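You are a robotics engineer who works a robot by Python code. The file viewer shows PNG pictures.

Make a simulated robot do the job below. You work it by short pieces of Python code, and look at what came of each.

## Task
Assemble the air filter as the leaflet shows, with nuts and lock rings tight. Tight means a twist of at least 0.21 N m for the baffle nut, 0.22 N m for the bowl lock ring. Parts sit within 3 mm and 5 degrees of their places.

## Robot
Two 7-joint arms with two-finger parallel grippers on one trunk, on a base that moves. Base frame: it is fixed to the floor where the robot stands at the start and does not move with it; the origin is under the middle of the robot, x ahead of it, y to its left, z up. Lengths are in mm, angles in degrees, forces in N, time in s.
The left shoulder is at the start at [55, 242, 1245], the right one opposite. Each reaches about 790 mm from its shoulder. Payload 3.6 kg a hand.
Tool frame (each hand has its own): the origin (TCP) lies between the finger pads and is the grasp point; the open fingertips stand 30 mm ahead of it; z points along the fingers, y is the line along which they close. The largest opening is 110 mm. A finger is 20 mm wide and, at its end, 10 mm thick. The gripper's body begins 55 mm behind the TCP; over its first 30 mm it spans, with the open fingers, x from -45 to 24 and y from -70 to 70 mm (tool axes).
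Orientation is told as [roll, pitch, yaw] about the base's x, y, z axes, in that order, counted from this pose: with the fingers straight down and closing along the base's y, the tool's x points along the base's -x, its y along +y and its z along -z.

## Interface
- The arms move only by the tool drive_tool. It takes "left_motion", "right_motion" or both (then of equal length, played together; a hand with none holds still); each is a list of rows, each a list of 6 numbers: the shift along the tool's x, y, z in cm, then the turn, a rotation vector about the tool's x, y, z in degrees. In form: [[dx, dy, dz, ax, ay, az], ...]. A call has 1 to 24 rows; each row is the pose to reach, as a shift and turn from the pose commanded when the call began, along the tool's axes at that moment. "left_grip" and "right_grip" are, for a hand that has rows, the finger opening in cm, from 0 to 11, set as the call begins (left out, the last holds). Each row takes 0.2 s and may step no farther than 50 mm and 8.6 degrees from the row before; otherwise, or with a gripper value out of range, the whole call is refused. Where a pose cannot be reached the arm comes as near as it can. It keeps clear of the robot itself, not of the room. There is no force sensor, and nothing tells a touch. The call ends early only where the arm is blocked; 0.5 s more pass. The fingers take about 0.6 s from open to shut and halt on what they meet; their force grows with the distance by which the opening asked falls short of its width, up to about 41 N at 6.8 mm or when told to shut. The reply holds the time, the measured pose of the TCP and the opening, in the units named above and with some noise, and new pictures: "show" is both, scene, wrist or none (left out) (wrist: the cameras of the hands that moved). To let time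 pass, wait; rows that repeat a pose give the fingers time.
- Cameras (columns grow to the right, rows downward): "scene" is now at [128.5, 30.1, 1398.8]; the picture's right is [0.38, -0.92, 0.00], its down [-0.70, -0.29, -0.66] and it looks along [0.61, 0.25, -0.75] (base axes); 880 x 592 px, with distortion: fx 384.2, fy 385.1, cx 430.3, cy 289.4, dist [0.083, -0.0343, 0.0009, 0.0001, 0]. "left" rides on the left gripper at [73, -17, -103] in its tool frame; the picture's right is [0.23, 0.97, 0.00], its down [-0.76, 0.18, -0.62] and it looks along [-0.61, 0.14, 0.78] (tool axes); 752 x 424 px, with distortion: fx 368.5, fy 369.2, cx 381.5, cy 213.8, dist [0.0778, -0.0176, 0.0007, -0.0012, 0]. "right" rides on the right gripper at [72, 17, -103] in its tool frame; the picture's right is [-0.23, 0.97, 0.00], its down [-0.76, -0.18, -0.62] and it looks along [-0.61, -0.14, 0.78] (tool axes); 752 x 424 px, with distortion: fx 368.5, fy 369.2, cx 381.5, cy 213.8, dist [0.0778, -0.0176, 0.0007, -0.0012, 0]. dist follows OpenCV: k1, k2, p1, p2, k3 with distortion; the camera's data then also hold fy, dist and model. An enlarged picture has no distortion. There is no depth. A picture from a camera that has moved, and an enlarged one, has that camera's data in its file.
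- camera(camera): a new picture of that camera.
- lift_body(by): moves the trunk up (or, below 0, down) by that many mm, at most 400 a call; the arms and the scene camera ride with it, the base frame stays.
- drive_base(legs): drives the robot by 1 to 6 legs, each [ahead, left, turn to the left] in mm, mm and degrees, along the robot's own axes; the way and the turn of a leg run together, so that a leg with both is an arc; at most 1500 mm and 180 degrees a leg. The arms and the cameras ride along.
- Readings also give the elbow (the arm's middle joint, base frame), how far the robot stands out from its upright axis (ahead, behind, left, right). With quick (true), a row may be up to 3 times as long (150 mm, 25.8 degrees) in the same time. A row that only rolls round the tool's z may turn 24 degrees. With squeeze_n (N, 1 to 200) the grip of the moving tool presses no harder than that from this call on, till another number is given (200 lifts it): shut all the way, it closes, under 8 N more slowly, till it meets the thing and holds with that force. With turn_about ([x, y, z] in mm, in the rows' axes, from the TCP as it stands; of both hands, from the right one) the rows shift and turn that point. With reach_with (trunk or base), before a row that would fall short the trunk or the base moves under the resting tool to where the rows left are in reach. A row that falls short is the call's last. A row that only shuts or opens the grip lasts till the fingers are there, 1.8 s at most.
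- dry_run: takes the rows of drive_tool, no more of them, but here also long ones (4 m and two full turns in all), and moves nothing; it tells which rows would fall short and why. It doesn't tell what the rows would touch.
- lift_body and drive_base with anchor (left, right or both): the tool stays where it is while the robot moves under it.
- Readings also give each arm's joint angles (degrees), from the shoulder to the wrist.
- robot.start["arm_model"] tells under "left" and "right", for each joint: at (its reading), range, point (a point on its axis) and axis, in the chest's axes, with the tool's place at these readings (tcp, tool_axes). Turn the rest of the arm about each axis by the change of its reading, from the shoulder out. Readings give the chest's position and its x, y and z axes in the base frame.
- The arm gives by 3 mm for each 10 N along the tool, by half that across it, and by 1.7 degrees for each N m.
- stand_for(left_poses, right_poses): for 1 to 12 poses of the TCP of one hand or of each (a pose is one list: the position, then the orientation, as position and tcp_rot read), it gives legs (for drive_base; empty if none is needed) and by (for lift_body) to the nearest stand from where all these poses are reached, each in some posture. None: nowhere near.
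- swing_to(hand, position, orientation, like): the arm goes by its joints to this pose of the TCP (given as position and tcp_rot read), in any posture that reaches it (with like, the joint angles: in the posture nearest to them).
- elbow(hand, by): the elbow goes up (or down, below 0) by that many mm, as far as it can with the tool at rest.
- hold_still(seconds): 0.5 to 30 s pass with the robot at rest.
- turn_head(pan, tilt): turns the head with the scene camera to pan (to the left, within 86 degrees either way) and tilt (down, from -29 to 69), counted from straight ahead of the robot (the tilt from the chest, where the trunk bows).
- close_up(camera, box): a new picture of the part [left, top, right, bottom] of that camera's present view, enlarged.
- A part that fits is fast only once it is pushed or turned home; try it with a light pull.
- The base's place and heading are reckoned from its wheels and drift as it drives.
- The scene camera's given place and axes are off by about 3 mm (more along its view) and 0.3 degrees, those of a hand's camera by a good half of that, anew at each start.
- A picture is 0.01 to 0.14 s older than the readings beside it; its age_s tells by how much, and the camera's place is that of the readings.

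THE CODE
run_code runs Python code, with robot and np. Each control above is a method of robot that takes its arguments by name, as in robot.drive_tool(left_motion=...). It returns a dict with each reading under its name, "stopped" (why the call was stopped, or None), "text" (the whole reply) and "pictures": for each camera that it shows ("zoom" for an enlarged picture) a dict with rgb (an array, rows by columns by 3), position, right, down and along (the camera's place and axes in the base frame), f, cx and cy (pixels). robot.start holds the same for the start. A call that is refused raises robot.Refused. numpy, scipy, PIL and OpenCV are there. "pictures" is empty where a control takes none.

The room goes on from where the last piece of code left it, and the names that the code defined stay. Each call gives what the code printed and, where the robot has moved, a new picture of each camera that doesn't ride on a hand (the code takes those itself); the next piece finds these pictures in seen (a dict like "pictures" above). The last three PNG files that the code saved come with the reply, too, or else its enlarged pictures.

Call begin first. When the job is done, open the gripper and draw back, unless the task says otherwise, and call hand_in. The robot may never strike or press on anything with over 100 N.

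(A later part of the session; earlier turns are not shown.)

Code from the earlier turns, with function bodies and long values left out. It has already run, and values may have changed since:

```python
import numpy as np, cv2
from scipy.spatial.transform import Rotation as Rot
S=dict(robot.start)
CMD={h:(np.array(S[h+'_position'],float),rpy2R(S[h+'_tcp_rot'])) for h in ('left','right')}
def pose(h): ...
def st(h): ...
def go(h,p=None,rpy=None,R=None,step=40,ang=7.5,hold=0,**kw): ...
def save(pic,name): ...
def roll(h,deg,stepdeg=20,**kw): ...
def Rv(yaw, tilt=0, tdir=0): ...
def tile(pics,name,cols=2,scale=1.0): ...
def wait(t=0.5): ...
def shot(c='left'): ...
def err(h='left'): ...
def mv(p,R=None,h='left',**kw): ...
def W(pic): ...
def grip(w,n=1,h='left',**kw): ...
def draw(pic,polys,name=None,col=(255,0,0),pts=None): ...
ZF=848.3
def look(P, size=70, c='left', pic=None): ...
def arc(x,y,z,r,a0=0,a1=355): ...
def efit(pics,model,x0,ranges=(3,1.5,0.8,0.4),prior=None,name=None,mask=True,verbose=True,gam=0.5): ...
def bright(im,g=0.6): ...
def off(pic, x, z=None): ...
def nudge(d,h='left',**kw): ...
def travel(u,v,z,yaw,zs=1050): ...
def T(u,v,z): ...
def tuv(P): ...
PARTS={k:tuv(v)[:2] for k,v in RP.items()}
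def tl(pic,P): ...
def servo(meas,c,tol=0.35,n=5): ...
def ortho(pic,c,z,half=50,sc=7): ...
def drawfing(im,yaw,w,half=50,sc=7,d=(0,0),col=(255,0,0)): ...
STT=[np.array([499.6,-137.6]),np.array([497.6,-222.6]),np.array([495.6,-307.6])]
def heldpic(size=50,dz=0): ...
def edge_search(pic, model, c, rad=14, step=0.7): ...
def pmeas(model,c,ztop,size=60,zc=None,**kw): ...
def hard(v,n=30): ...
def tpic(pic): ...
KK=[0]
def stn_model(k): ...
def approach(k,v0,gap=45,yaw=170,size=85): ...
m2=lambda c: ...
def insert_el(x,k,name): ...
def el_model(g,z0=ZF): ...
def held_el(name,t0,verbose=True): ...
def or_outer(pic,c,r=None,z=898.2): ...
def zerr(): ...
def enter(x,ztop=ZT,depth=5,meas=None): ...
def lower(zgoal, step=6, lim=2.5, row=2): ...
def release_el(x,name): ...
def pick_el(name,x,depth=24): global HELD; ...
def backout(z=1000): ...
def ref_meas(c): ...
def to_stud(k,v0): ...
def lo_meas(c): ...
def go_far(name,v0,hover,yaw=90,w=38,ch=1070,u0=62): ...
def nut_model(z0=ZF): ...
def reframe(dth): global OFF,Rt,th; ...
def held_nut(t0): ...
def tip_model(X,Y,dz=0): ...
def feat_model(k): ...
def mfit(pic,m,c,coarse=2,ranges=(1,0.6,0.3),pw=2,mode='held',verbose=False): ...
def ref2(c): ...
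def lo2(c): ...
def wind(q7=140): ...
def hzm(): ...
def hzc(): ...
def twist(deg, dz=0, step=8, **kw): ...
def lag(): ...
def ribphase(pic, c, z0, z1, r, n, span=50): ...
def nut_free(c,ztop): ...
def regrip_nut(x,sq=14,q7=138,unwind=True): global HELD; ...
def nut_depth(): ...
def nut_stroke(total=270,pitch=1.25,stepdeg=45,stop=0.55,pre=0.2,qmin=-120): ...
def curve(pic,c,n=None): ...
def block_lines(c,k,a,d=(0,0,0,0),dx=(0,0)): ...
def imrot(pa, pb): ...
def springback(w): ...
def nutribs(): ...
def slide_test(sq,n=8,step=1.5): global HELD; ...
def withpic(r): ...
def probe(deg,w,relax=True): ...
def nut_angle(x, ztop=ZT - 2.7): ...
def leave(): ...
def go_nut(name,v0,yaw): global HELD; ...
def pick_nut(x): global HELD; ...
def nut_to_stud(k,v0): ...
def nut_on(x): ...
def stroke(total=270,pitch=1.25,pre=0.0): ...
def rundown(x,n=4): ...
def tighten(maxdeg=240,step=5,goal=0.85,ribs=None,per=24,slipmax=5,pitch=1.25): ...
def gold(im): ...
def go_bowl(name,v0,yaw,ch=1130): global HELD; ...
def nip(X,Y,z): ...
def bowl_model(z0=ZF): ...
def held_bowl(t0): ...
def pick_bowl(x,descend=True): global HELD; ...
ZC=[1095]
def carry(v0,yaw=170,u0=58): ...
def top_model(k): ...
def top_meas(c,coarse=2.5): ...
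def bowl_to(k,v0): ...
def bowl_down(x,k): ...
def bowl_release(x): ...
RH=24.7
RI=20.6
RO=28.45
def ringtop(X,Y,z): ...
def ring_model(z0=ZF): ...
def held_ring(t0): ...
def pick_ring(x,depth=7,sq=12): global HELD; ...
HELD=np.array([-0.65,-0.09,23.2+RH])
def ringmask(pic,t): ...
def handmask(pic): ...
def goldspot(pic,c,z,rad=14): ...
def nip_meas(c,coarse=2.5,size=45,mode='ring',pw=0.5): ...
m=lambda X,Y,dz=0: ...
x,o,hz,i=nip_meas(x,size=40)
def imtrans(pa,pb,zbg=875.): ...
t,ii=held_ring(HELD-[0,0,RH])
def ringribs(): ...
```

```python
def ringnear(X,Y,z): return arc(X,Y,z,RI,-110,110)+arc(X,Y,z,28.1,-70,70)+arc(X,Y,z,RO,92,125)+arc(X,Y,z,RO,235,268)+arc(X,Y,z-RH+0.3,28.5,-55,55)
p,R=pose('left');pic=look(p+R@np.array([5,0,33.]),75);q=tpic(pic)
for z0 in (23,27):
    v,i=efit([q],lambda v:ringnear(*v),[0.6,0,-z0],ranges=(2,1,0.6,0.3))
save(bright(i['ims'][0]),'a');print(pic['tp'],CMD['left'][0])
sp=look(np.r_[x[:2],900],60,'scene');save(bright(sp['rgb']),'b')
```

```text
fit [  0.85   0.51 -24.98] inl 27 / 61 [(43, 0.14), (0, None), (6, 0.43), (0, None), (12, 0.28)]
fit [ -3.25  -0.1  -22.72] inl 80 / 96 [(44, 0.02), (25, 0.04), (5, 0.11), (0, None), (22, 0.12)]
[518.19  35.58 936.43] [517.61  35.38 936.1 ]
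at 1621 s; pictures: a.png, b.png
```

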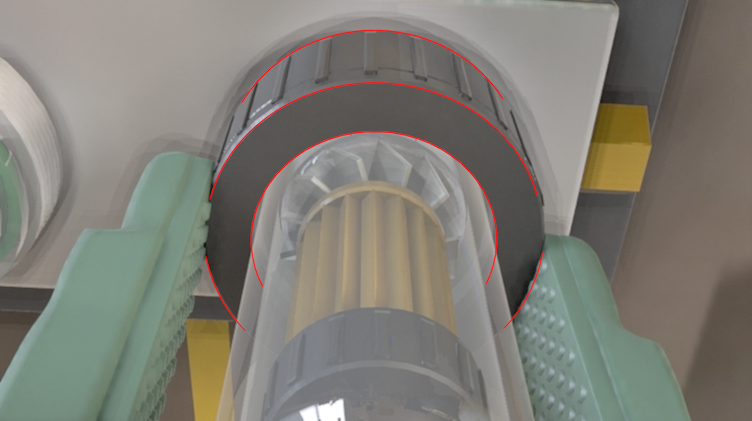

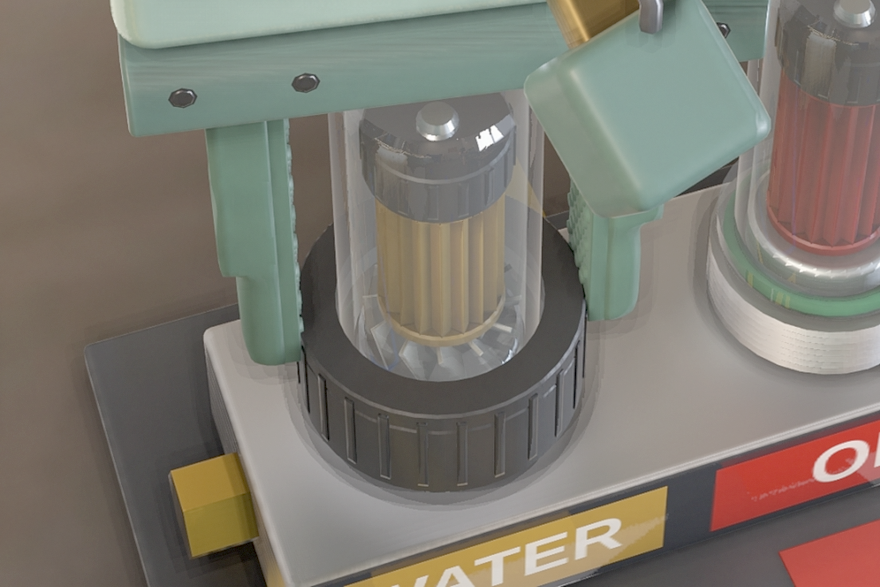

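```python
grip(68,squeeze_n=200);wait();nudge([0,0,4]);wait()
def tcirc(v,r,dz,a0,a1,pic,n=24):
    # circle on a tilted part: v=(x,y,z,ax,ay)
    o=pic['position'];az=np.arctan2(o[1]-v[1],o[0]-v[0]);a=az+np.radians(np.linspace(a0,a1,n))
    Rr=Rot.from_rotvec(np.radians([v[3],v[4],0])).as_matrix();return np.c_[r*np.cos(a),r*np.sin(a),0*a+dz]@Rr.T+v[:3]
PA=look(np.r_[x[:2],910],80);SA=look(np.r_[x[:2],900],60,'scene')
roll('left',-180,20);wait();PB=look(np.r_[x[:2],910],80)
out=[]
for p_ in (PA,PB):
    best=None
    for z0 in (909,912,915):
        c=edge_search(p_,lambda X,Y:ringnear(X,Y,z0),x,6,0.3)
        v,i=efit([p_],lambda v:ringnear(*v),[c[0],c[1],z0],ranges=(1,0.6,0.3))
        if best is None or i['inl']>best[1]['inl']: best=(v,i)
    out.append(bright(best[1]['ims'][0]));print('best',best[0],p_['tp'])
tile(out,'a');save(bright(SA['rgb']),'b');print(x)
```

```text
fit [515.82  34.21 913.27] inl 85 / 106 [(44, 0.02), (28, 0.04), (6, 0.1), (6, 0.04), (22, 0.15)]
fit [515.82  34.21 913.27] inl 86 / 106 [(44, 0.02), (28, 0.04), (6, 0.09), (6, 0.05), (22, 0.15)]
fit [515.82  34.21 913.26] inl 85 / 106 [(44, 0.02), (28, 0.04), (6, 0.1), (6, 0.05), (22, 0.15)]
best [515.82  34.21 913.27] [519.07  35.07 939.98]
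fit [515.44  35.   913.24] inl 70 / 103 [(43, 0.05), (27, 0.04), (6, 0.07), (6, 0.02), (21, 0.21)]
fit [515.45  35.   913.26] inl 69 / 103 [(43, 0.05), (27, 0.04), (6, 0.06), (6, 0.02), (21, 0.23)]
fit [515.44  35.   913.25] inl 69 / 103 [(43, 0.05), (27, 0.04), (6, 0.06), (6, 0.02), (21, 0.23)]
best [515.44  35.   913.24] [517.98  36.5  941.03]
[518.01  34.52   0.18]
at 1627 s; pictures: scene, a.png, b.png
```

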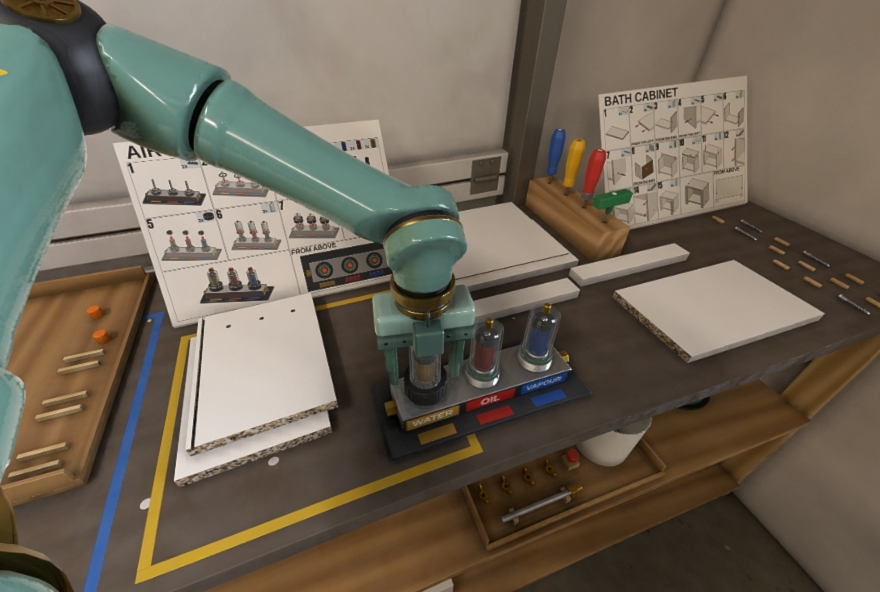

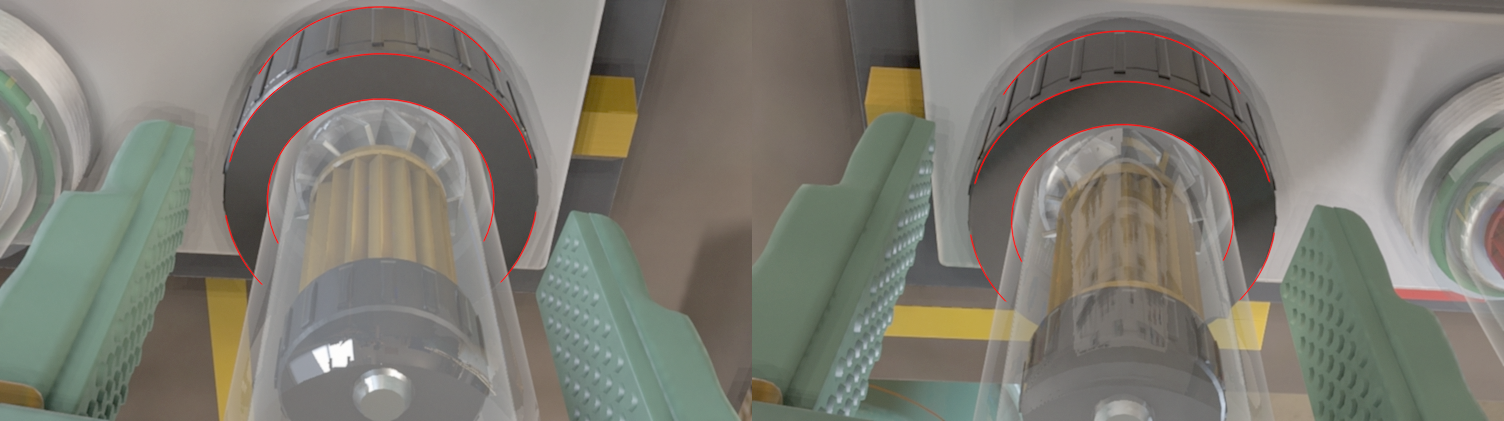

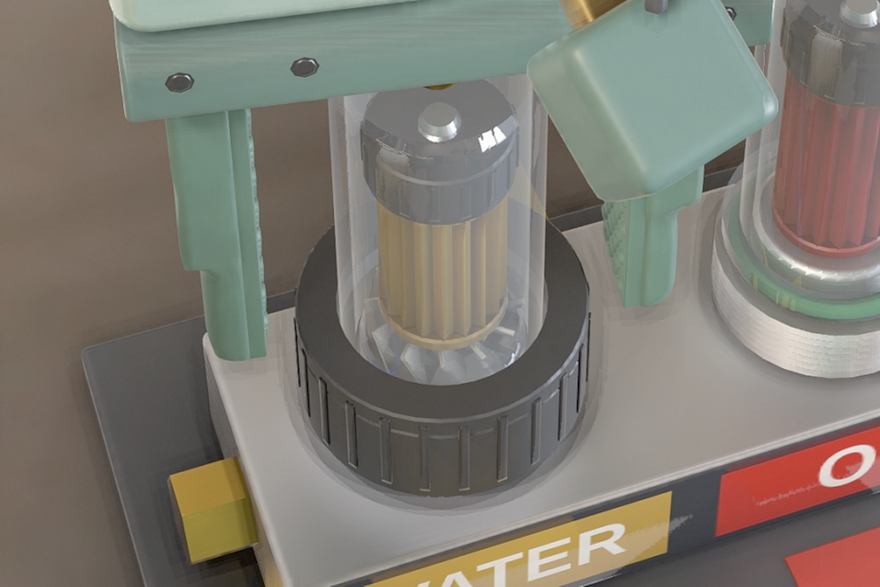

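```python
HELD=np.array([0,0,30.]);xr=np.array([515.6,34.6,0])
go('left',np.r_[CMD['left'][0][:2],990],step=10,quiet=True);go('left',np.r_[xr[:2],990],quiet=True);wait()
def ringbowl():
    pic=look(np.r_[xr[:2],950],100)
    m=lambda v: ringnear(v[0],v[1],v[2])+nip(v[3],v[4],v[5])
    c=edge_search(pic,lambda X,Y:nip(X,Y,990),xr,4,0.3);c2=edge_search(pic,lambda X,Y:ringnear(X,Y,RT[0]),xr,3,0.3)
    v,i=efit([pic],m,[c2[0],c2[1],RT[0],c[0],c[1],990],ranges=(1,0.5,0.3),prior=lambda v:hard([(v[2]-RT[0])*2,(v[5]-990)*2],400));print('nipple - ring',v[3:5]-v[:2],v[2],v[5]);return v,i
RT=[913.25]
v,i=ringbowl();im1=i['ims'][0];roll('left',120,20);wait();v,i=ringbowl();tile([bright(im1),bright(i['ims'][0])],'a')
save(look(np.r_[xr[:2],940],130,'scene'),'b')
```

```text
fit [515.33  34.65 913.42 516.07  34.82 989.73] inl 154 / 233 [(44, 0.06), (28, 0.43), (6, 0.13), (6, 0.33), (22, 0.28), (71, 0.11), (14, 0.07), (14, 0.08), (28, 0.03)]
nipple - ring [0.74 0.17] 913.415977976822 989.7288996550494
fit [515.84  34.33 913.6  516.55  34.8  990.1 ] inl 154 / 233 [(44, 0.06), (28, 0.11), (6, 0.07), (6, 0.27), (22, 0.17), (71, 0.13), (14, 0.04), (14, 0.05), (28, 0.04)]
nipple - ring [0.71 0.47] 913.6011608262086 990.1022683823167
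at 1631 s; pictures: scene, a.png, b.png
```

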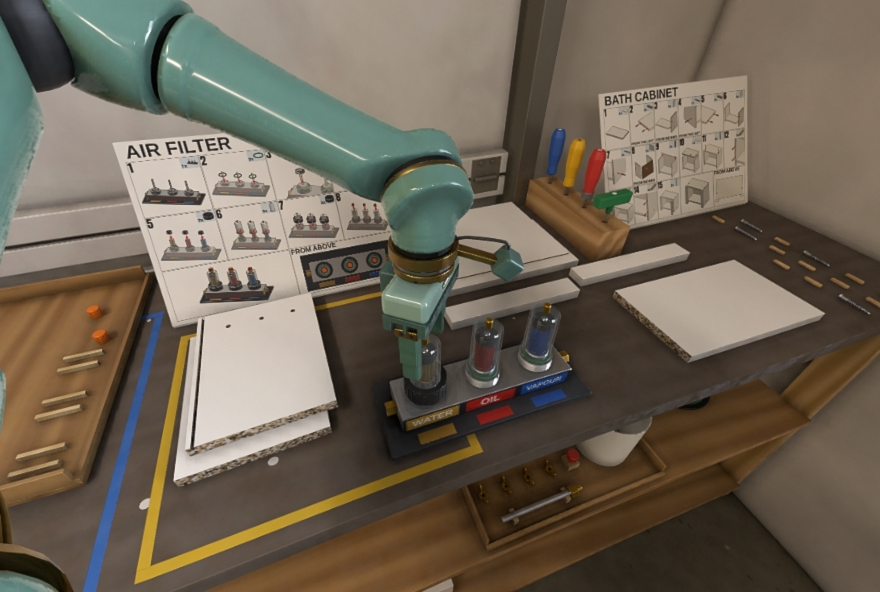

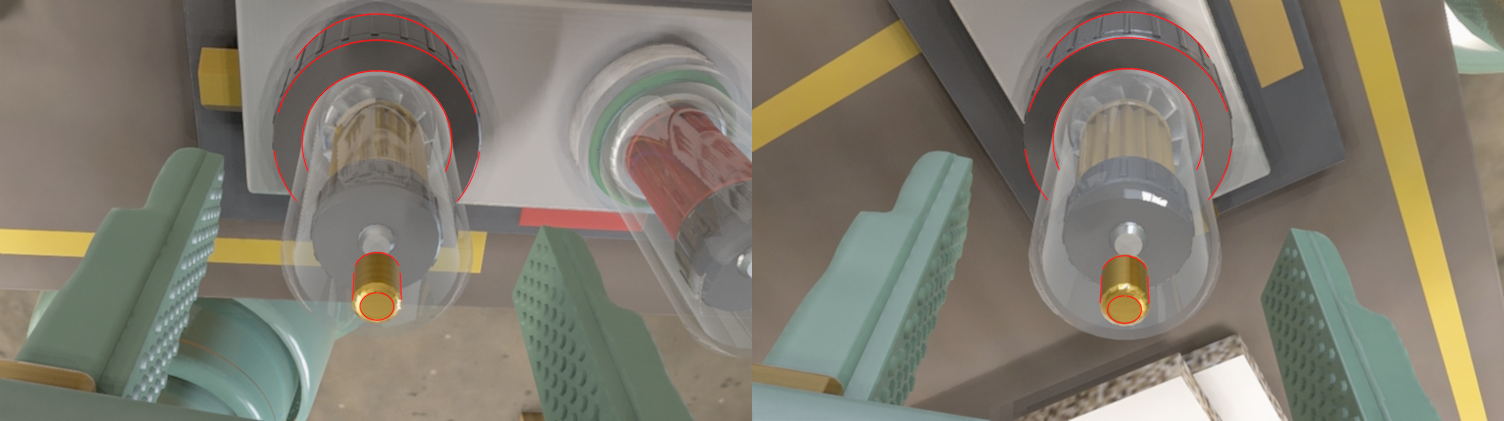

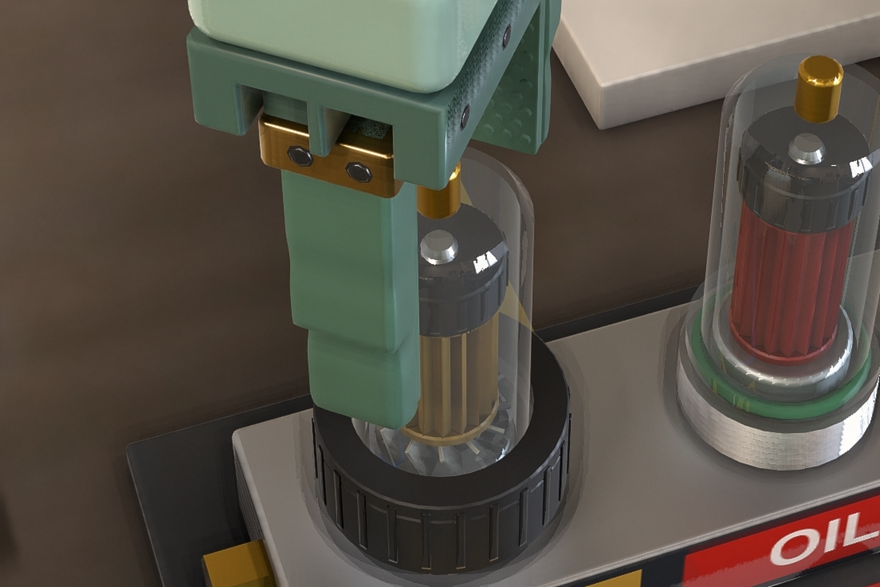

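```python
def ring_free(c,pz=0.3,coarse=3):
    pic=look(np.r_[c[:2],RT[0]-4],78);c2=edge_search(pic,lambda X,Y:ringnear(X,Y,RT[0]),c,coarse,0.3)
    v,i=efit([pic],lambda v:ringnear(*v),[c2[0],c2[1],RT[0]],ranges=(1,0.6,0.3),prior=lambda v:hard([(v[2]-RT[0])*pz*4],400),verbose=False)
    o=off(pic,v,v[2]);i['t']=tl(pic,v);i['pic']=pic;print('  ring',v,'in tool',i['t'],'inl',i['inl'],i['n'],'tcpz',round(pic['tp'][2],1));assert i['inl']>40
    return v,o,pic['tp'][2]-30,i
ZMIN=936.0
def regrip_ring(x,sq=12,q7=148,z=None,depth=6.5,unwind=True):
    global HELD
    p,R=CMD['left'];a=p+R@HELD;z=z or max(ZMIN+0.9,RT[0]+30-depth)
    if S['left_gripper_width']<64: grip(67,squeeze_n=200)
    zz=max(z,p[2]+1) if p[2]<950 else p[2]
    go('left',np.r_[a[:2],zz],quiet=True)
    if unwind: roll('left',-(q7-S['left_joint angles'][6]),20)
    go('left',np.r_[a[:2],z],quiet=True,step=8);HELD=np.array([0,0,30.])
    wait();x,o,hz,i=servo(ring_free,x,0.55,5)
    grip(0,squeeze_n=sq);wait();x,o,hz,i=ring_free(x);HELD=i['t']+[0,0,RH];print('w',S['left_gripper_width']);return x
def ring_stroke(total=270,pitch=1.5,pre=0.0,n=3,stop=0.5):
    nudge([0,0,-pre]);r0=ringribs()
    for k in range(n):
        dz=max(-pitch*total/n/360,ZMIN-0.5-CMD['left'][0][2])
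        twist(total/n,dz);l=lag();r=ringribs()
        print(' lag',round(l[0],2),'hz',round(l[1],1),'cmd',round(hzc(),1),l[2],'slip',round((r-r0+7.5)%15-7.5,1),'q7',S['left_joint angles'][6],'w',S['left_gripper_width'])
        if l[0]>stop: return True
    return False
xr=regrip_ring(np.r_[xr[:2],RT[0]],z=937.8)
ring_stroke(pre=1.0)
xr,o,hz,i=ring_free(xr,pz=0.1);save(bright(i['ims'][0]),'a')
```

```text
ring [514.77  34.95 913.33] in tool [-0.17  0.29 24.58] inl 74 102 tcpz 937.9
  ring [515.16  34.6  913.46] in tool [ 0.26 -0.13 24.38] inl 67 96 tcpz 937.8
w 56.5
 lag -0.15 hz 888.8 cmd 887.3 [-1.09 -0.31] slip 0.2 q7 63.5 w 56.3
 lag -0.29 hz 887.5 cmd 887.0 [-0.18 -0.97] slip 0.4 q7 -26.2 w 56.3
 lag 0.12 hz 886.6 cmd 886.6 [ 0.32 -0.52] slip 0.7 q7 -116.5 w 56.5
  ring [515.71  34.37 911.1 ] in tool [ 0.35 -0.12 24.55] inl 75 97 tcpz 935.6
at 1647 s; pictures: scene, a.png
```

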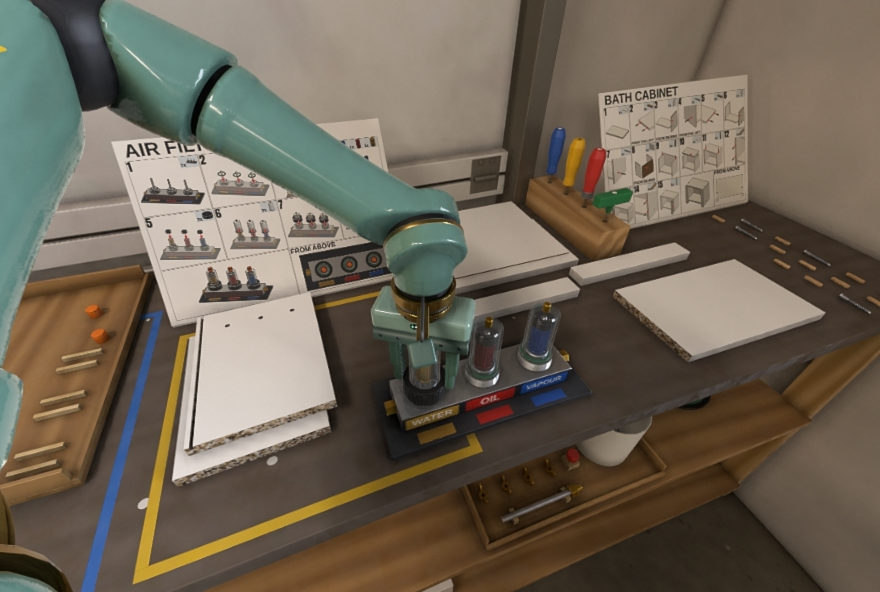

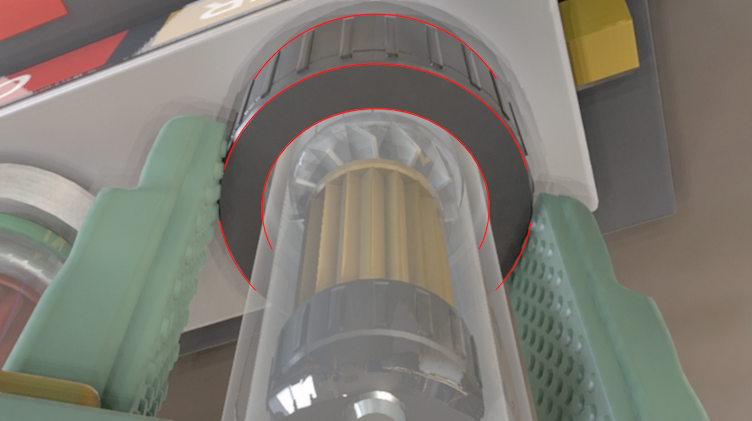

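```python
RT[0]=911.1
xr=regrip_ring(xr,z=937.2,sq=14)
ring_stroke(total=270,pitch=2.5,n=9,stop=0.55)
xr,o,hz,i=ring_free(xr,pz=0.1);save(bright(i['ims'][0]),'a');save(look(np.r_[xr[:2],900],60,'scene'),'b')
```

```text
ring [515.55  34.39 911.88] in tool [ 0.43  0.19 25.67] inl 73 104 tcpz 937.5
  ring [516.06  33.84 911.71] in tool [ 0.03 -0.12 25.19] inl 70 94 tcpz 936.9
w 55.3
 lag -0.45 hz 886.6 cmd 887.1 [ 0.57 -1.4 ] slip 0.3 q7 116.4 w 55.2
 lag -0.11 hz 886.6 cmd 886.9 [ 0.6  -1.08] slip 0.8 q7 86.8 w 55.2
 lag -0.22 hz 886.4 cmd 886.7 [ 0.56 -1.04] slip 0.6 q7 57.2 w 55.2
 lag -0.31 hz 887.2 cmd 886.5 [ 0.49 -1.22] slip 1.3 q7 27.6 w 55.2
 lag 0.12 hz 886.8 cmd 886.3 [ 0.2  -0.44] slip 1.0 q7 -1.7 w 55.2
 lag -0.26 hz 886.8 cmd 886.1 [ 0.46 -1.2 ] slip 0.5 q7 -31.8 w 55.2
 lag -0.1 hz 886.6 cmd 885.9 [ 0.28 -0.01] slip 0.2 q7 -62.0 w 55.2
 lag -0.29 hz 886.5 cmd 885.6 [ 0.12 -0.36] slip 1.2 q7 -92.2 w 55.2
 lag 0.04 hz 886.5 cmd 885.6 [ 0.45 -0.78] slip 1.0 q7 -121.8 w 55.2
  ring [515.74  34.   911.04] in tool [ 0.07 -0.16 25.3 ] inl 74 97 tcpz 936.3
at 1665 s; pictures: scene, a.png, b.png
```

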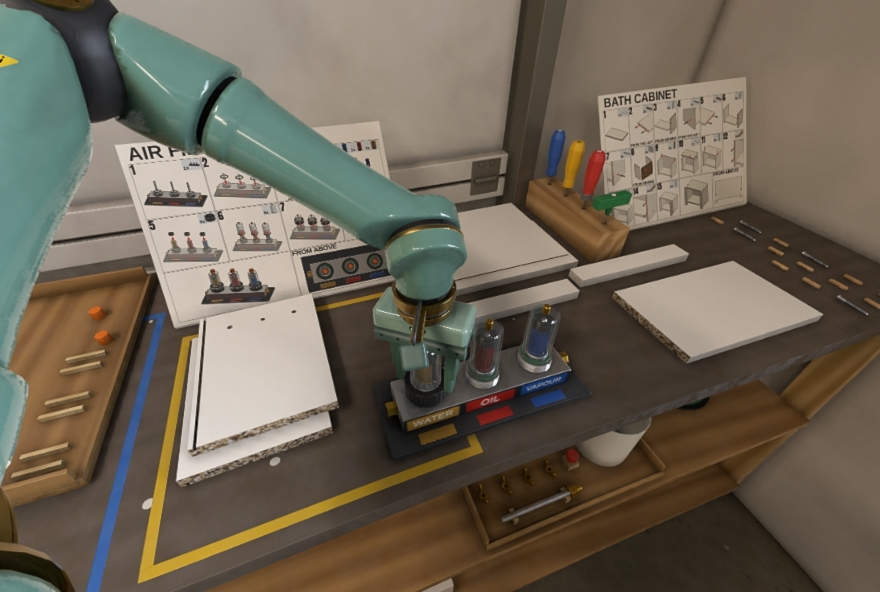

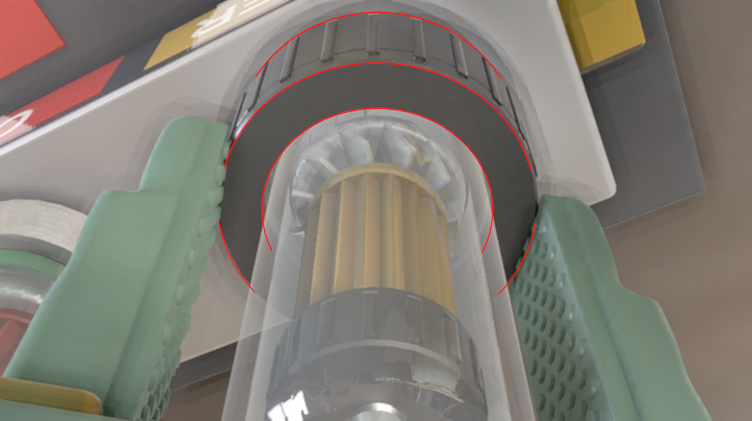

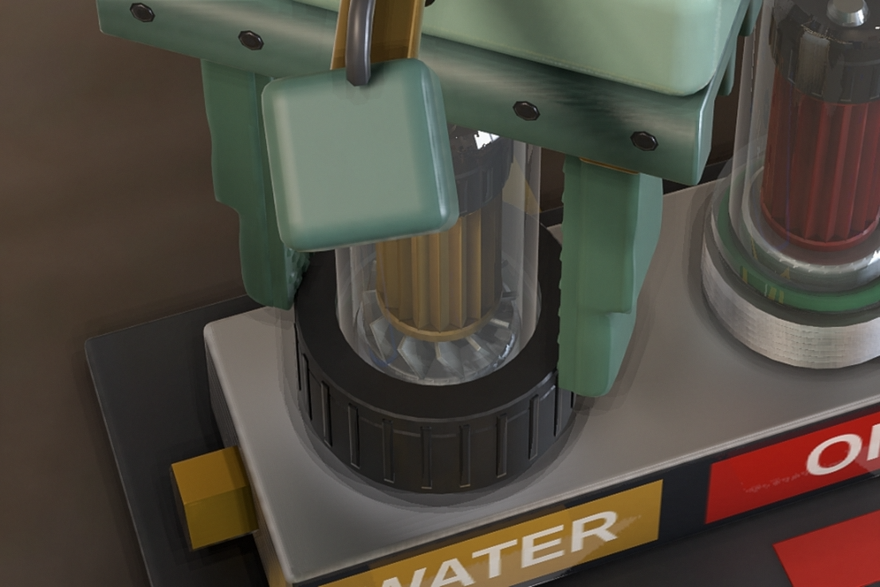

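```python
RT[0]=911.0
xr=regrip_ring(xr,z=936.4,sq=14)
hit=ring_stroke(total=270,pitch=1.5,n=9,stop=0.55)
xr,o,hz,i=ring_free(xr,pz=0.1);save(bright(i['ims'][0]),'a')
```

```text
ring [516.23  35.05 910.35] in tool [-0.69  0.19 25.74] inl 74 106 tcpz 936.1
  ring [516.03  34.84 910.51] in tool [-0.55 -0.3  25.22] inl 76 106 tcpz 935.7
  ring [515.33  35.38 910.18] in tool [-0.34 -0.77 25.56] inl 73 105 tcpz 935.7
  ring [515.18  34.47 910.49] in tool [ 0.39  0.22 26.01] inl 78 104 tcpz 936.5
  ring [515.14  34.6  910.76] in tool [ 0.39 -0.11 25.35] inl 68 95 tcpz 936.1
w 55.0
 lag -0.12 hz 886.0 cmd 886.2 [1.74 0.34] slip 0.0 q7 116.5 w 55.0
 lag -0.0 hz 885.5 cmd 886.1 [1.93 0.08] slip 0.0 q7 87.2 w 55.0
 lag -0.24 hz 886.2 cmd 886.0 [ 1.22 -0.11] slip 0.1 q7 57.6 w 55.0
 lag -0.15 hz 885.9 cmd 885.9 [1.68 0.21] slip 0.9 q7 27.8 w 55.0
 lag -0.32 hz 886.0 cmd 885.7 [0.75 0.17] slip 0.5 q7 -2.1 w 55.0
 lag -0.24 hz 885.4 cmd 885.6 [0.97 0.32] slip 0.0 q7 -32.1 w 55.0
 lag 0.01 hz 884.6 cmd 885.5 [ 1.27 -0.35] slip -0.3 q7 -61.9 w 55.0
 lag 0.12 hz 885.4 cmd 885.5 [ 1.29 -0.24] slip 0.8 q7 -91.8 w 55.0
 lag 0.01 hz 885.0 cmd 885.5 [0.26 0.4 ] slip 0.4 q7 -121.8 w 55.0
  ring [514.72  34.72 908.88] in tool [ 0.32 -0.1  26.13] inl 70 96 tcpz 935.0
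at 1687 s; pictures: scene, a.png
```

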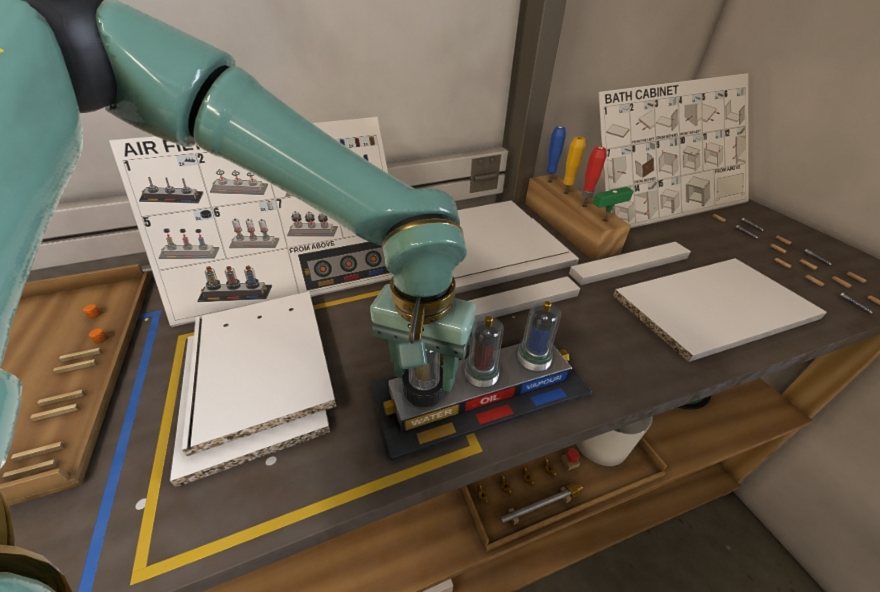

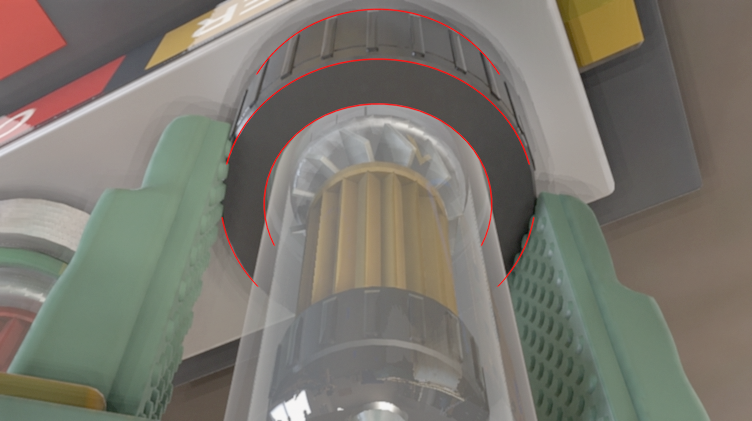

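```python
RT[0]=909.2
xr=regrip_ring(xr,z=935.8,sq=20)
hit=ring_stroke(total=270,pitch=1.5,n=18,stop=0.45)
xr,o,hz,i=ring_free(xr,pz=0.1);save(bright(i['ims'][0]),'a')
```

```text
ring [515.37  34.49 909.01] in tool [-0.41  0.14 26.82] inl 74 106 tcpz 935.8
  ring [516.38  34.28 909.26] in tool [ 0.05 -0.06 26.63] inl 71 97 tcpz 935.9
w 54.9
 lag -0.05 hz 885.0 cmd 884.4 [ 1.96 -0.36] slip -0.1 q7 131.6 w 54.9
 lag 0.1 hz 884.1 cmd 884.3 [1.33 0.41] slip 0.2 q7 117.3 w 55.2
 lag -0.03 hz 884.5 cmd 884.3 [ 1.26 -0.62] slip 0.2 q7 102.0 w 54.8
 lag -0.08 hz 883.4 cmd 884.2 [ 1.07 -0.18] slip 0.0 q7 87.5 w 54.8
 lag -0.12 hz 883.9 cmd 884.2 [ 1.26 -0.36] slip 0.2 q7 72.5 w 55.0
 lag -0.01 hz 883.7 cmd 884.2 [ 0.65 -0.78] slip 0.3 q7 58.0 w 54.9
 lag -0.08 hz 883.1 cmd 884.2 [ 0.88 -0.33] slip 0.4 q7 42.8 w 54.9
 lag 0.22 hz 883.4 cmd 884.2 [ 0.63 -0.82] slip 0.9 q7 28.2 w 54.9
 lag 0.31 hz 883.9 cmd 884.2 [ 0.53 -0.02] slip 1.0 q7 13.4 w 54.9
 lag 0.37 hz 883.0 cmd 884.2 [ 1.11 -0.16] slip 0.5 q7 -1.8 w 54.9
 lag 0.59 hz 883.4 cmd 884.2 [ 0.15 -0.46] slip 0.2 q7 -16.3 w 55.0
  ring [514.63  33.68 908.23] in tool [ 0.26 -0.2  26.46] inl 81 96 tcpz 934.7
at 1702 s; pictures: scene, a.png
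```

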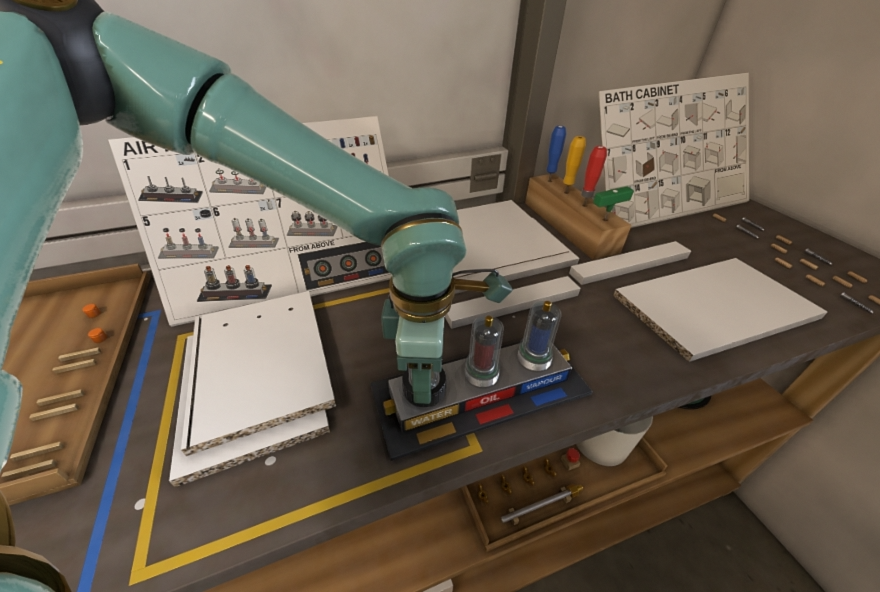

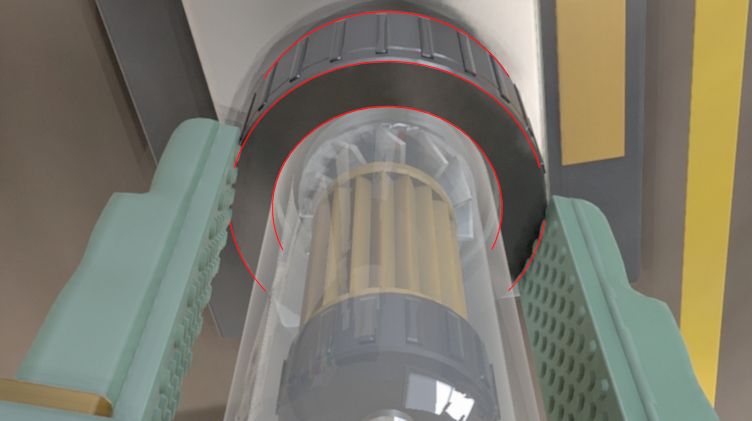

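```python
RT[0]=908.3
r0=ringribs()
tq=probe(5,67,relax=False)
print(r0,ringribs())
xr,o,hz,i=ring_free(xr,pz=0.1);save(bright(i['ims'][0]),'a')
```

```text
step 5 call s 0.6 turned -0.9 later [] after release -0.56 -> N m 0.33
1.6 4.8
  ring [515.19  33.9  908.82] in tool [ 0.34 -1.36 27.14] inl 88 106 tcpz 936.0
at 1704 s; pictures: scene, a.png
```

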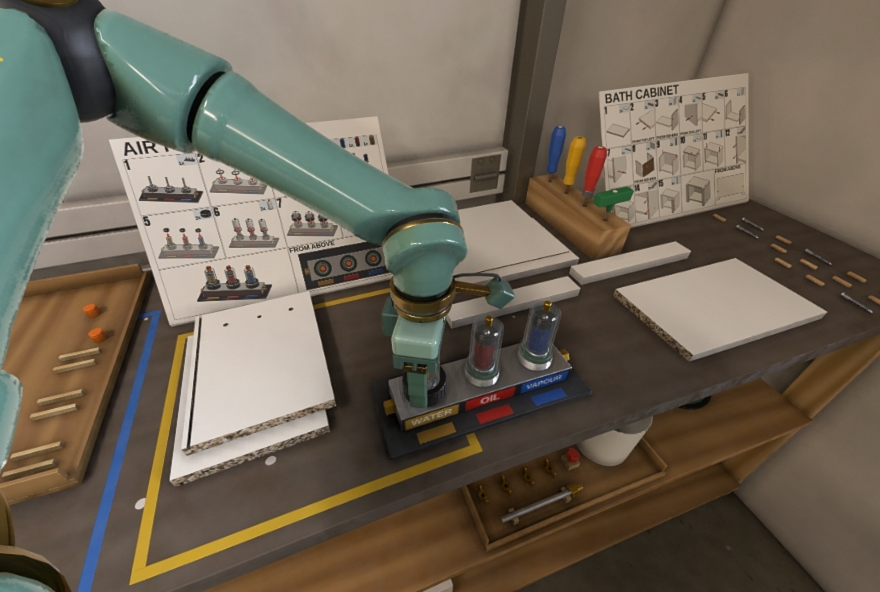

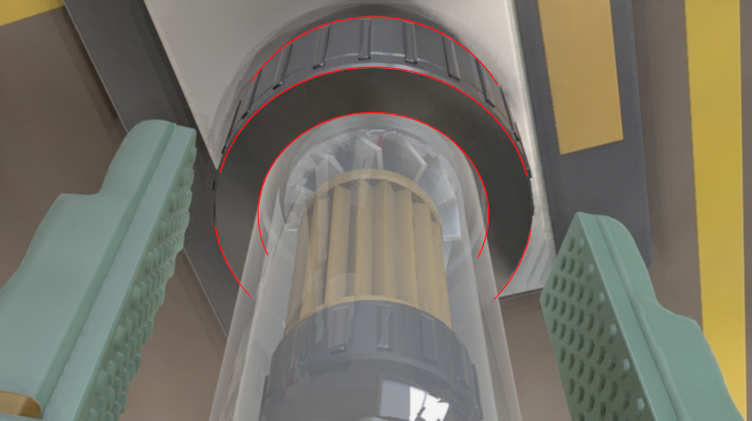

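```python
xr=regrip_ring(xr,z=935.5,sq=22,unwind=False)
r0=ringribs()
for k in range(3):
    twist(5,0);l=lag();r=ringribs();print('lag',round(l[0],2),round(l[1],1),l[2],'slip',round((r-r0+7.5)%15-7.5,1),S['left_gripper_width'])
tq=probe(4,67,relax=False)
xr,o,hz,i=ring_free(xr,pz=0.1);save(bright(i['ims'][0]),'a')
```

```text
ring [516.03  33.74 908.59] in tool [-0.34 -1.45 27.31] inl 88 106 tcpz 935.9
  ring [515.73  33.79 907.92] in tool [ 0.44  0.34 27.19] inl 83 106 tcpz 935.1
  ring [514.98  33.67 907.82] in tool [ 0.05 -0.24 26.64] inl 87 105 tcpz 934.5
  ring [514.94  33.61 907.97] in tool [ 0.23 -0.17 26.87] inl 79 96 tcpz 934.8
w 55.1
lag 0.59 883.4 [-1.04 -0.37] slip 0.1 55.1
lag 0.61 882.8 [-0.21 -0.13] slip 0.5 55.1
lag 0.61 884.5 [0.15 0.34] slip 1.5 55.3
step 4 call s 0.5 turned -1.81 later [] after release -0.78 -> N m 0.46
  ring [515.42  33.88 908.2 ] in tool [ 0.71  0.33 27.83] inl 82 106 tcpz 936.0
at 1713 s; pictures: scene, a.png
```

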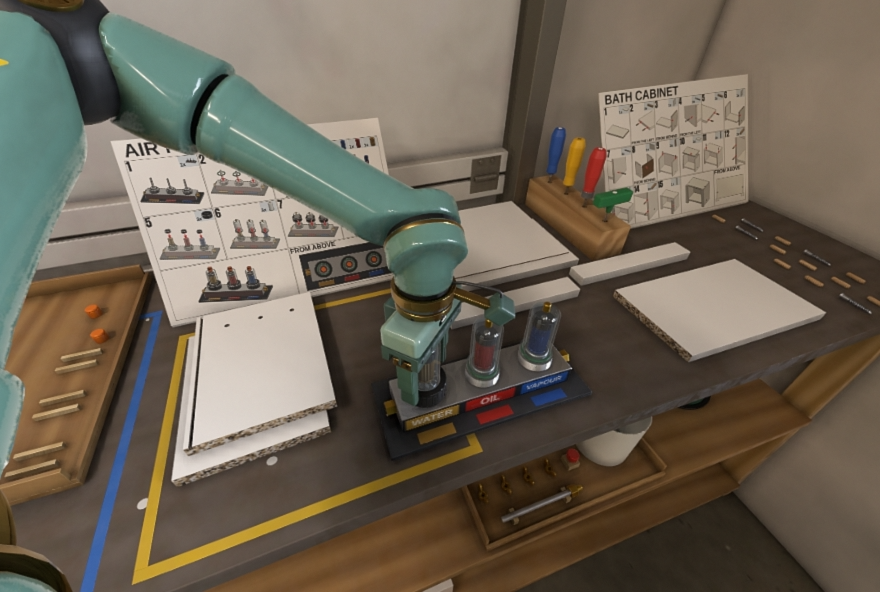

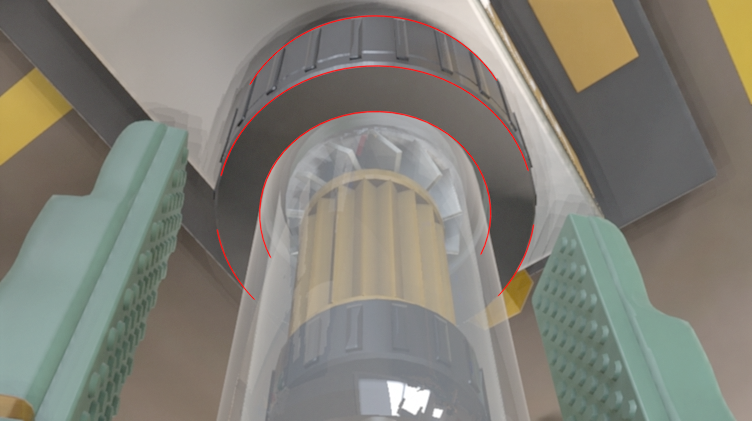

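```python
RT[0]=908.2;HELD=np.array([0,0,30.])
nudge([0,0,990-CMD['left'][0][2]],step=10);wait();v,i=ringbowl();im1=i['ims'][0]
leave();carry(735)
travel(*PARTS['ring2'],945,140,zs=1050);grip(70,squeeze_n=200);wait()
c=T(*PARTS['ring2'],0)
x,o,hz,i=pmeas(ring_model(),c,ZF+RH,size=120,zc=ZF+15,coarse=16,pw=0.5,ph=3);print(tuv(np.r_[x[:2],0]))
tile([bright(im1),bright(i['ims'][0]),shot()],'a');st('left')
```

```text
fit [515.8   34.08 907.98 516.39  33.64 989.79] inl 150 / 233 [(44, 0.11), (28, 0.14), (6, 0.16), (6, 0.08), (22, 0.12), (71, 0.13), (14, 0.1), (14, 0.14), (28, 0.05)]
nipple - ring [ 0.59 -0.44] 907.9789024668216 989.7895974766315
base [ 53.65 750.33   0.  ] -50.4 [533.0, 328.0, 547.0, 574.0]
top in tool [-8.56 -2.33 72.94] dz,dh [-0.22 -0.01] off [-7.25  5.04] inl 104 129 tcpz 945.7
[708.57 614.08   0.  ]
left [464.8 803.2 945.7] [  0.    0.  160.1] w 69.4 q [-48.2 128.9  34.5  84.2 -86.5  76.1   6.5] t 1729.2
at 1729 s; pictures: scene, a.png
```

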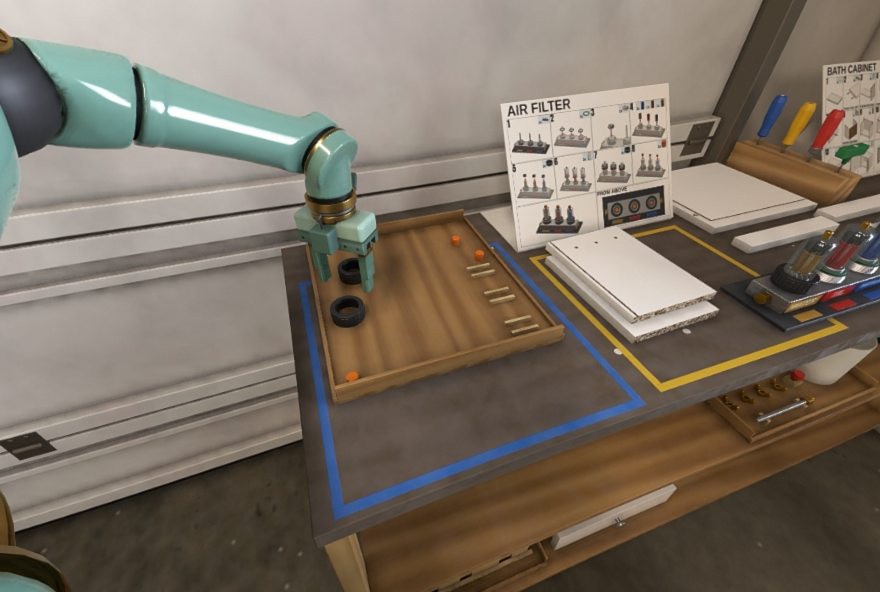

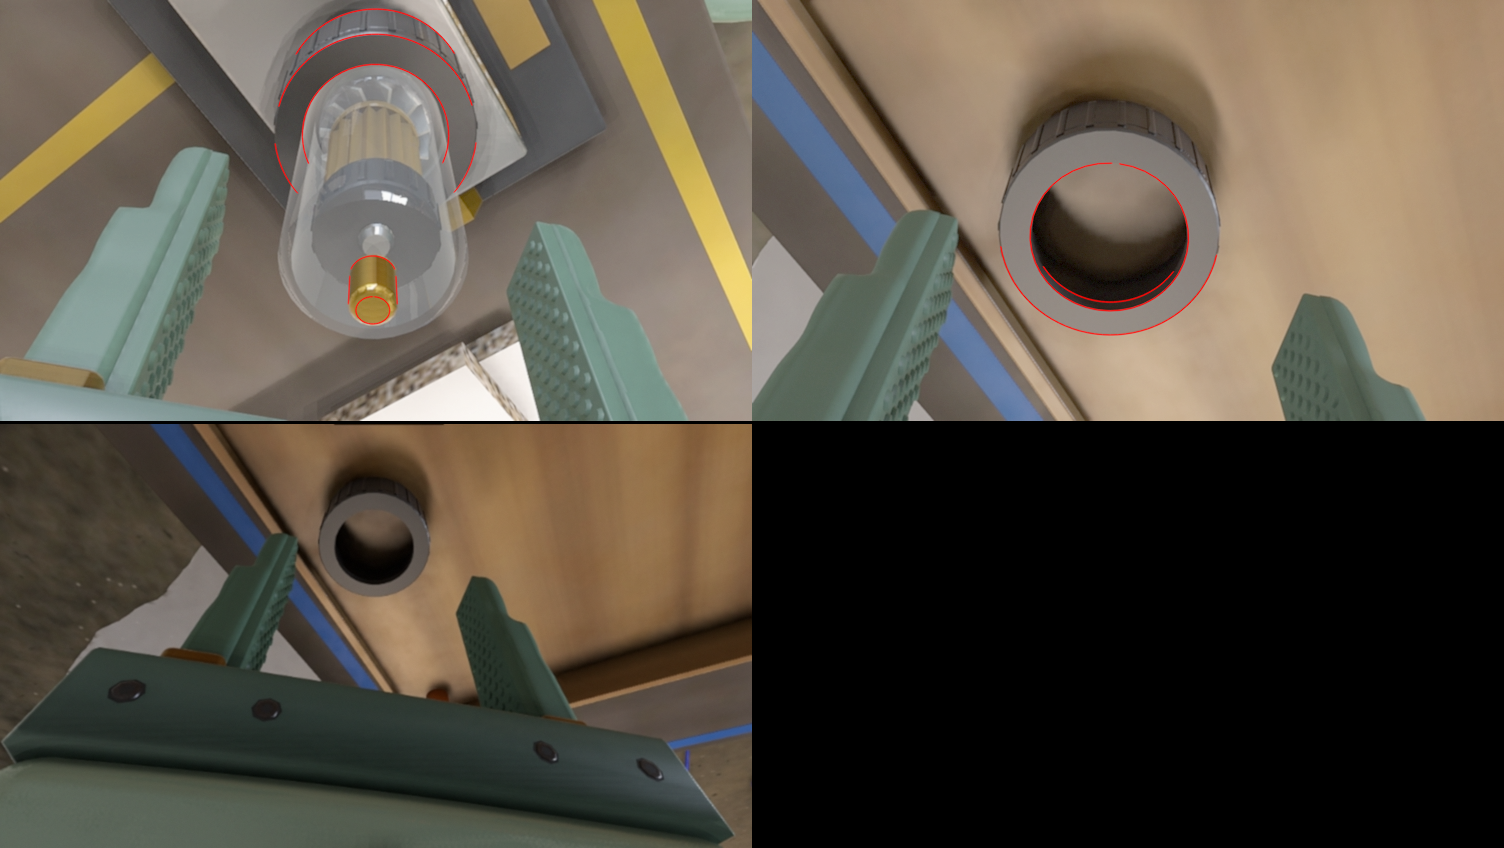

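```python
assert mv(np.r_[x[:2],925],Rv(92),step=15);wait()
x,o,hz,i=pmeas(ring_model(),x,ZF+RH,size=120,zc=ZF+15,coarse=4,pw=0.5,ph=3)
im=ortho(i['pic'],x,ZF+22,half=60,sc=5);drawfing(im,92,70,half=60,sc=5);tile([bright(im),bright(i['ims'][0])],'a');st('left')
```

```text
top in tool [ 0.46 -0.04 53.17] dz,dh [0.14 0.  ] off [ 0.14 -0.36] inl 109 129 tcpz 926.3
left [458.  808.1 926.6] [  0.1  -0.2 112.6] w 69.4 q [-49.3 128.2  33.1  86.  -86.6  72.8 -39. ] t 1731.5
at 1731 s; pictures: scene, a.png
```

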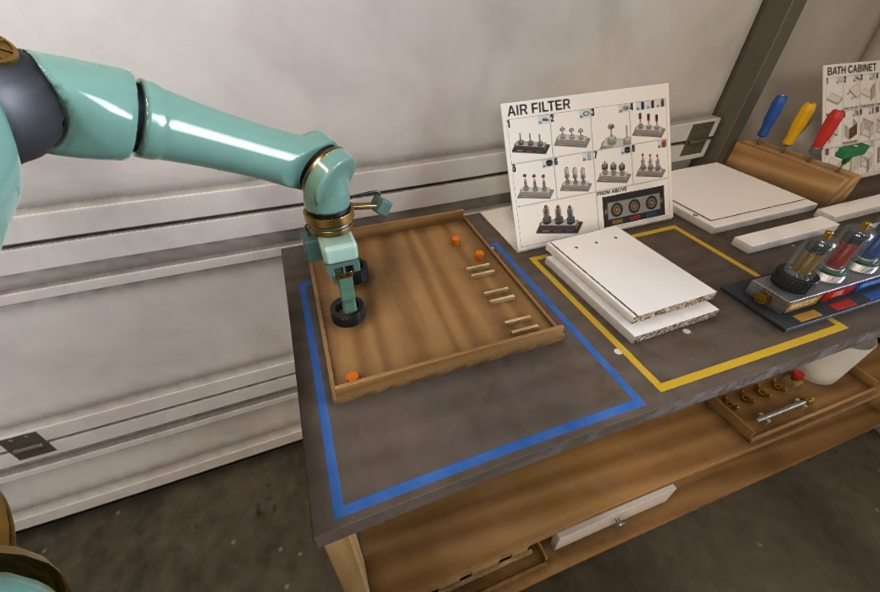

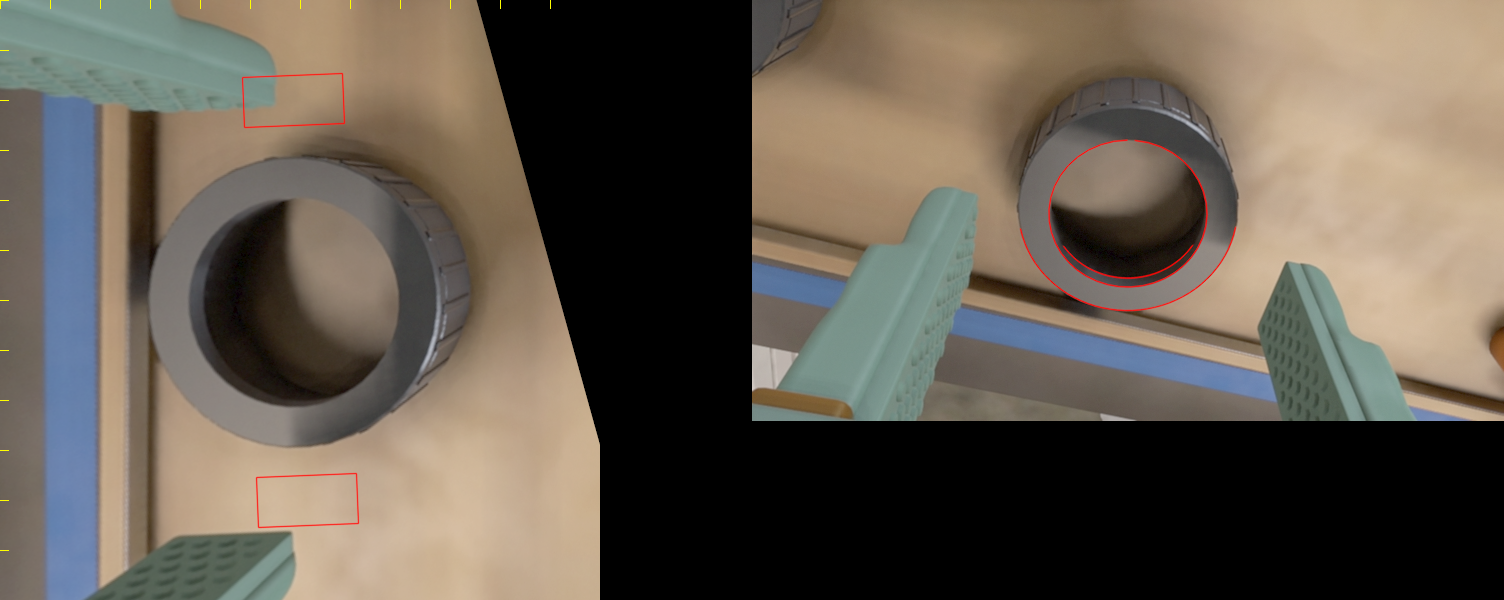

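```python
pick_ring(x);H2=HELD.copy()
KK[0]=1;carry(-15);travel(*STT[1],1006+HELD[2],170,zs=ZC[0])
t,i=held_ring(HELD-[0,0,RH]);print(t)
pic=look(T(*STT[1],990),95);save(draw(pic,[curve(pic,c,30)[0] for c in nip(*T(*STT[1],990))]),'b');st('left')
```

```text
top in tool [ 0.46  0.   53.06] dz,dh [0.26 0.  ] off [ 0.1  -0.38] inl 124 129 tcpz 926.3
top in tool [-0.88 -0.33 21.42] dz,dh [0.3 0. ] off [-0.01  0.91] inl 125 129 tcpz 894.7
top in tool [ 0.04 -0.56 21.93] dz,dh [0.09 0.  ] off [0.55 0.16] inl 124 129 tcpz 895.0
top in tool [-0.73  0.65 21.34] dz,dh [0.54 0.  ] off [-0.85  0.4 ] inl 124 129 tcpz 894.9
top in tool [ 0.31  0.41 21.76] dz,dh [-0.32 -0.  ] off [-0.23 -0.46] inl 125 129 tcpz 894.4
w 57.1
top in tool [ 0.11 -0.11 22.95] dz,dh [0.32 0.  ] off [ 0.13 -0.09] inl 118 123 tcpz 896.3
fit [ -0.15  -0.05 -22.97] inl 118 / 123 [(71, 0.04), (28, 0.07), (24, 0.03)]
held top [ 0.15 -0.05 22.97] expected [ 0.11 -0.11 22.95] 57.1
base [ 66.13 -20.74   0.  ] -50.8 [535.0, 307.0, 539.0, 573.0]
fit [ -0.17  -0.06 -22.99] inl 121 / 123 [(71, 0.03), (28, 0.09), (24, 0.02)]
[ 0.17 -0.06 22.99]
left [ 548.1  -50.4 1054. ] [   0.1    0.  -169.8] w 57.1 q [-32.  138.6  47.4 118.7 -85.4  82.6  76. ] t 1757.3
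at 1757 s; pictures: scene, a.png, b.png
```

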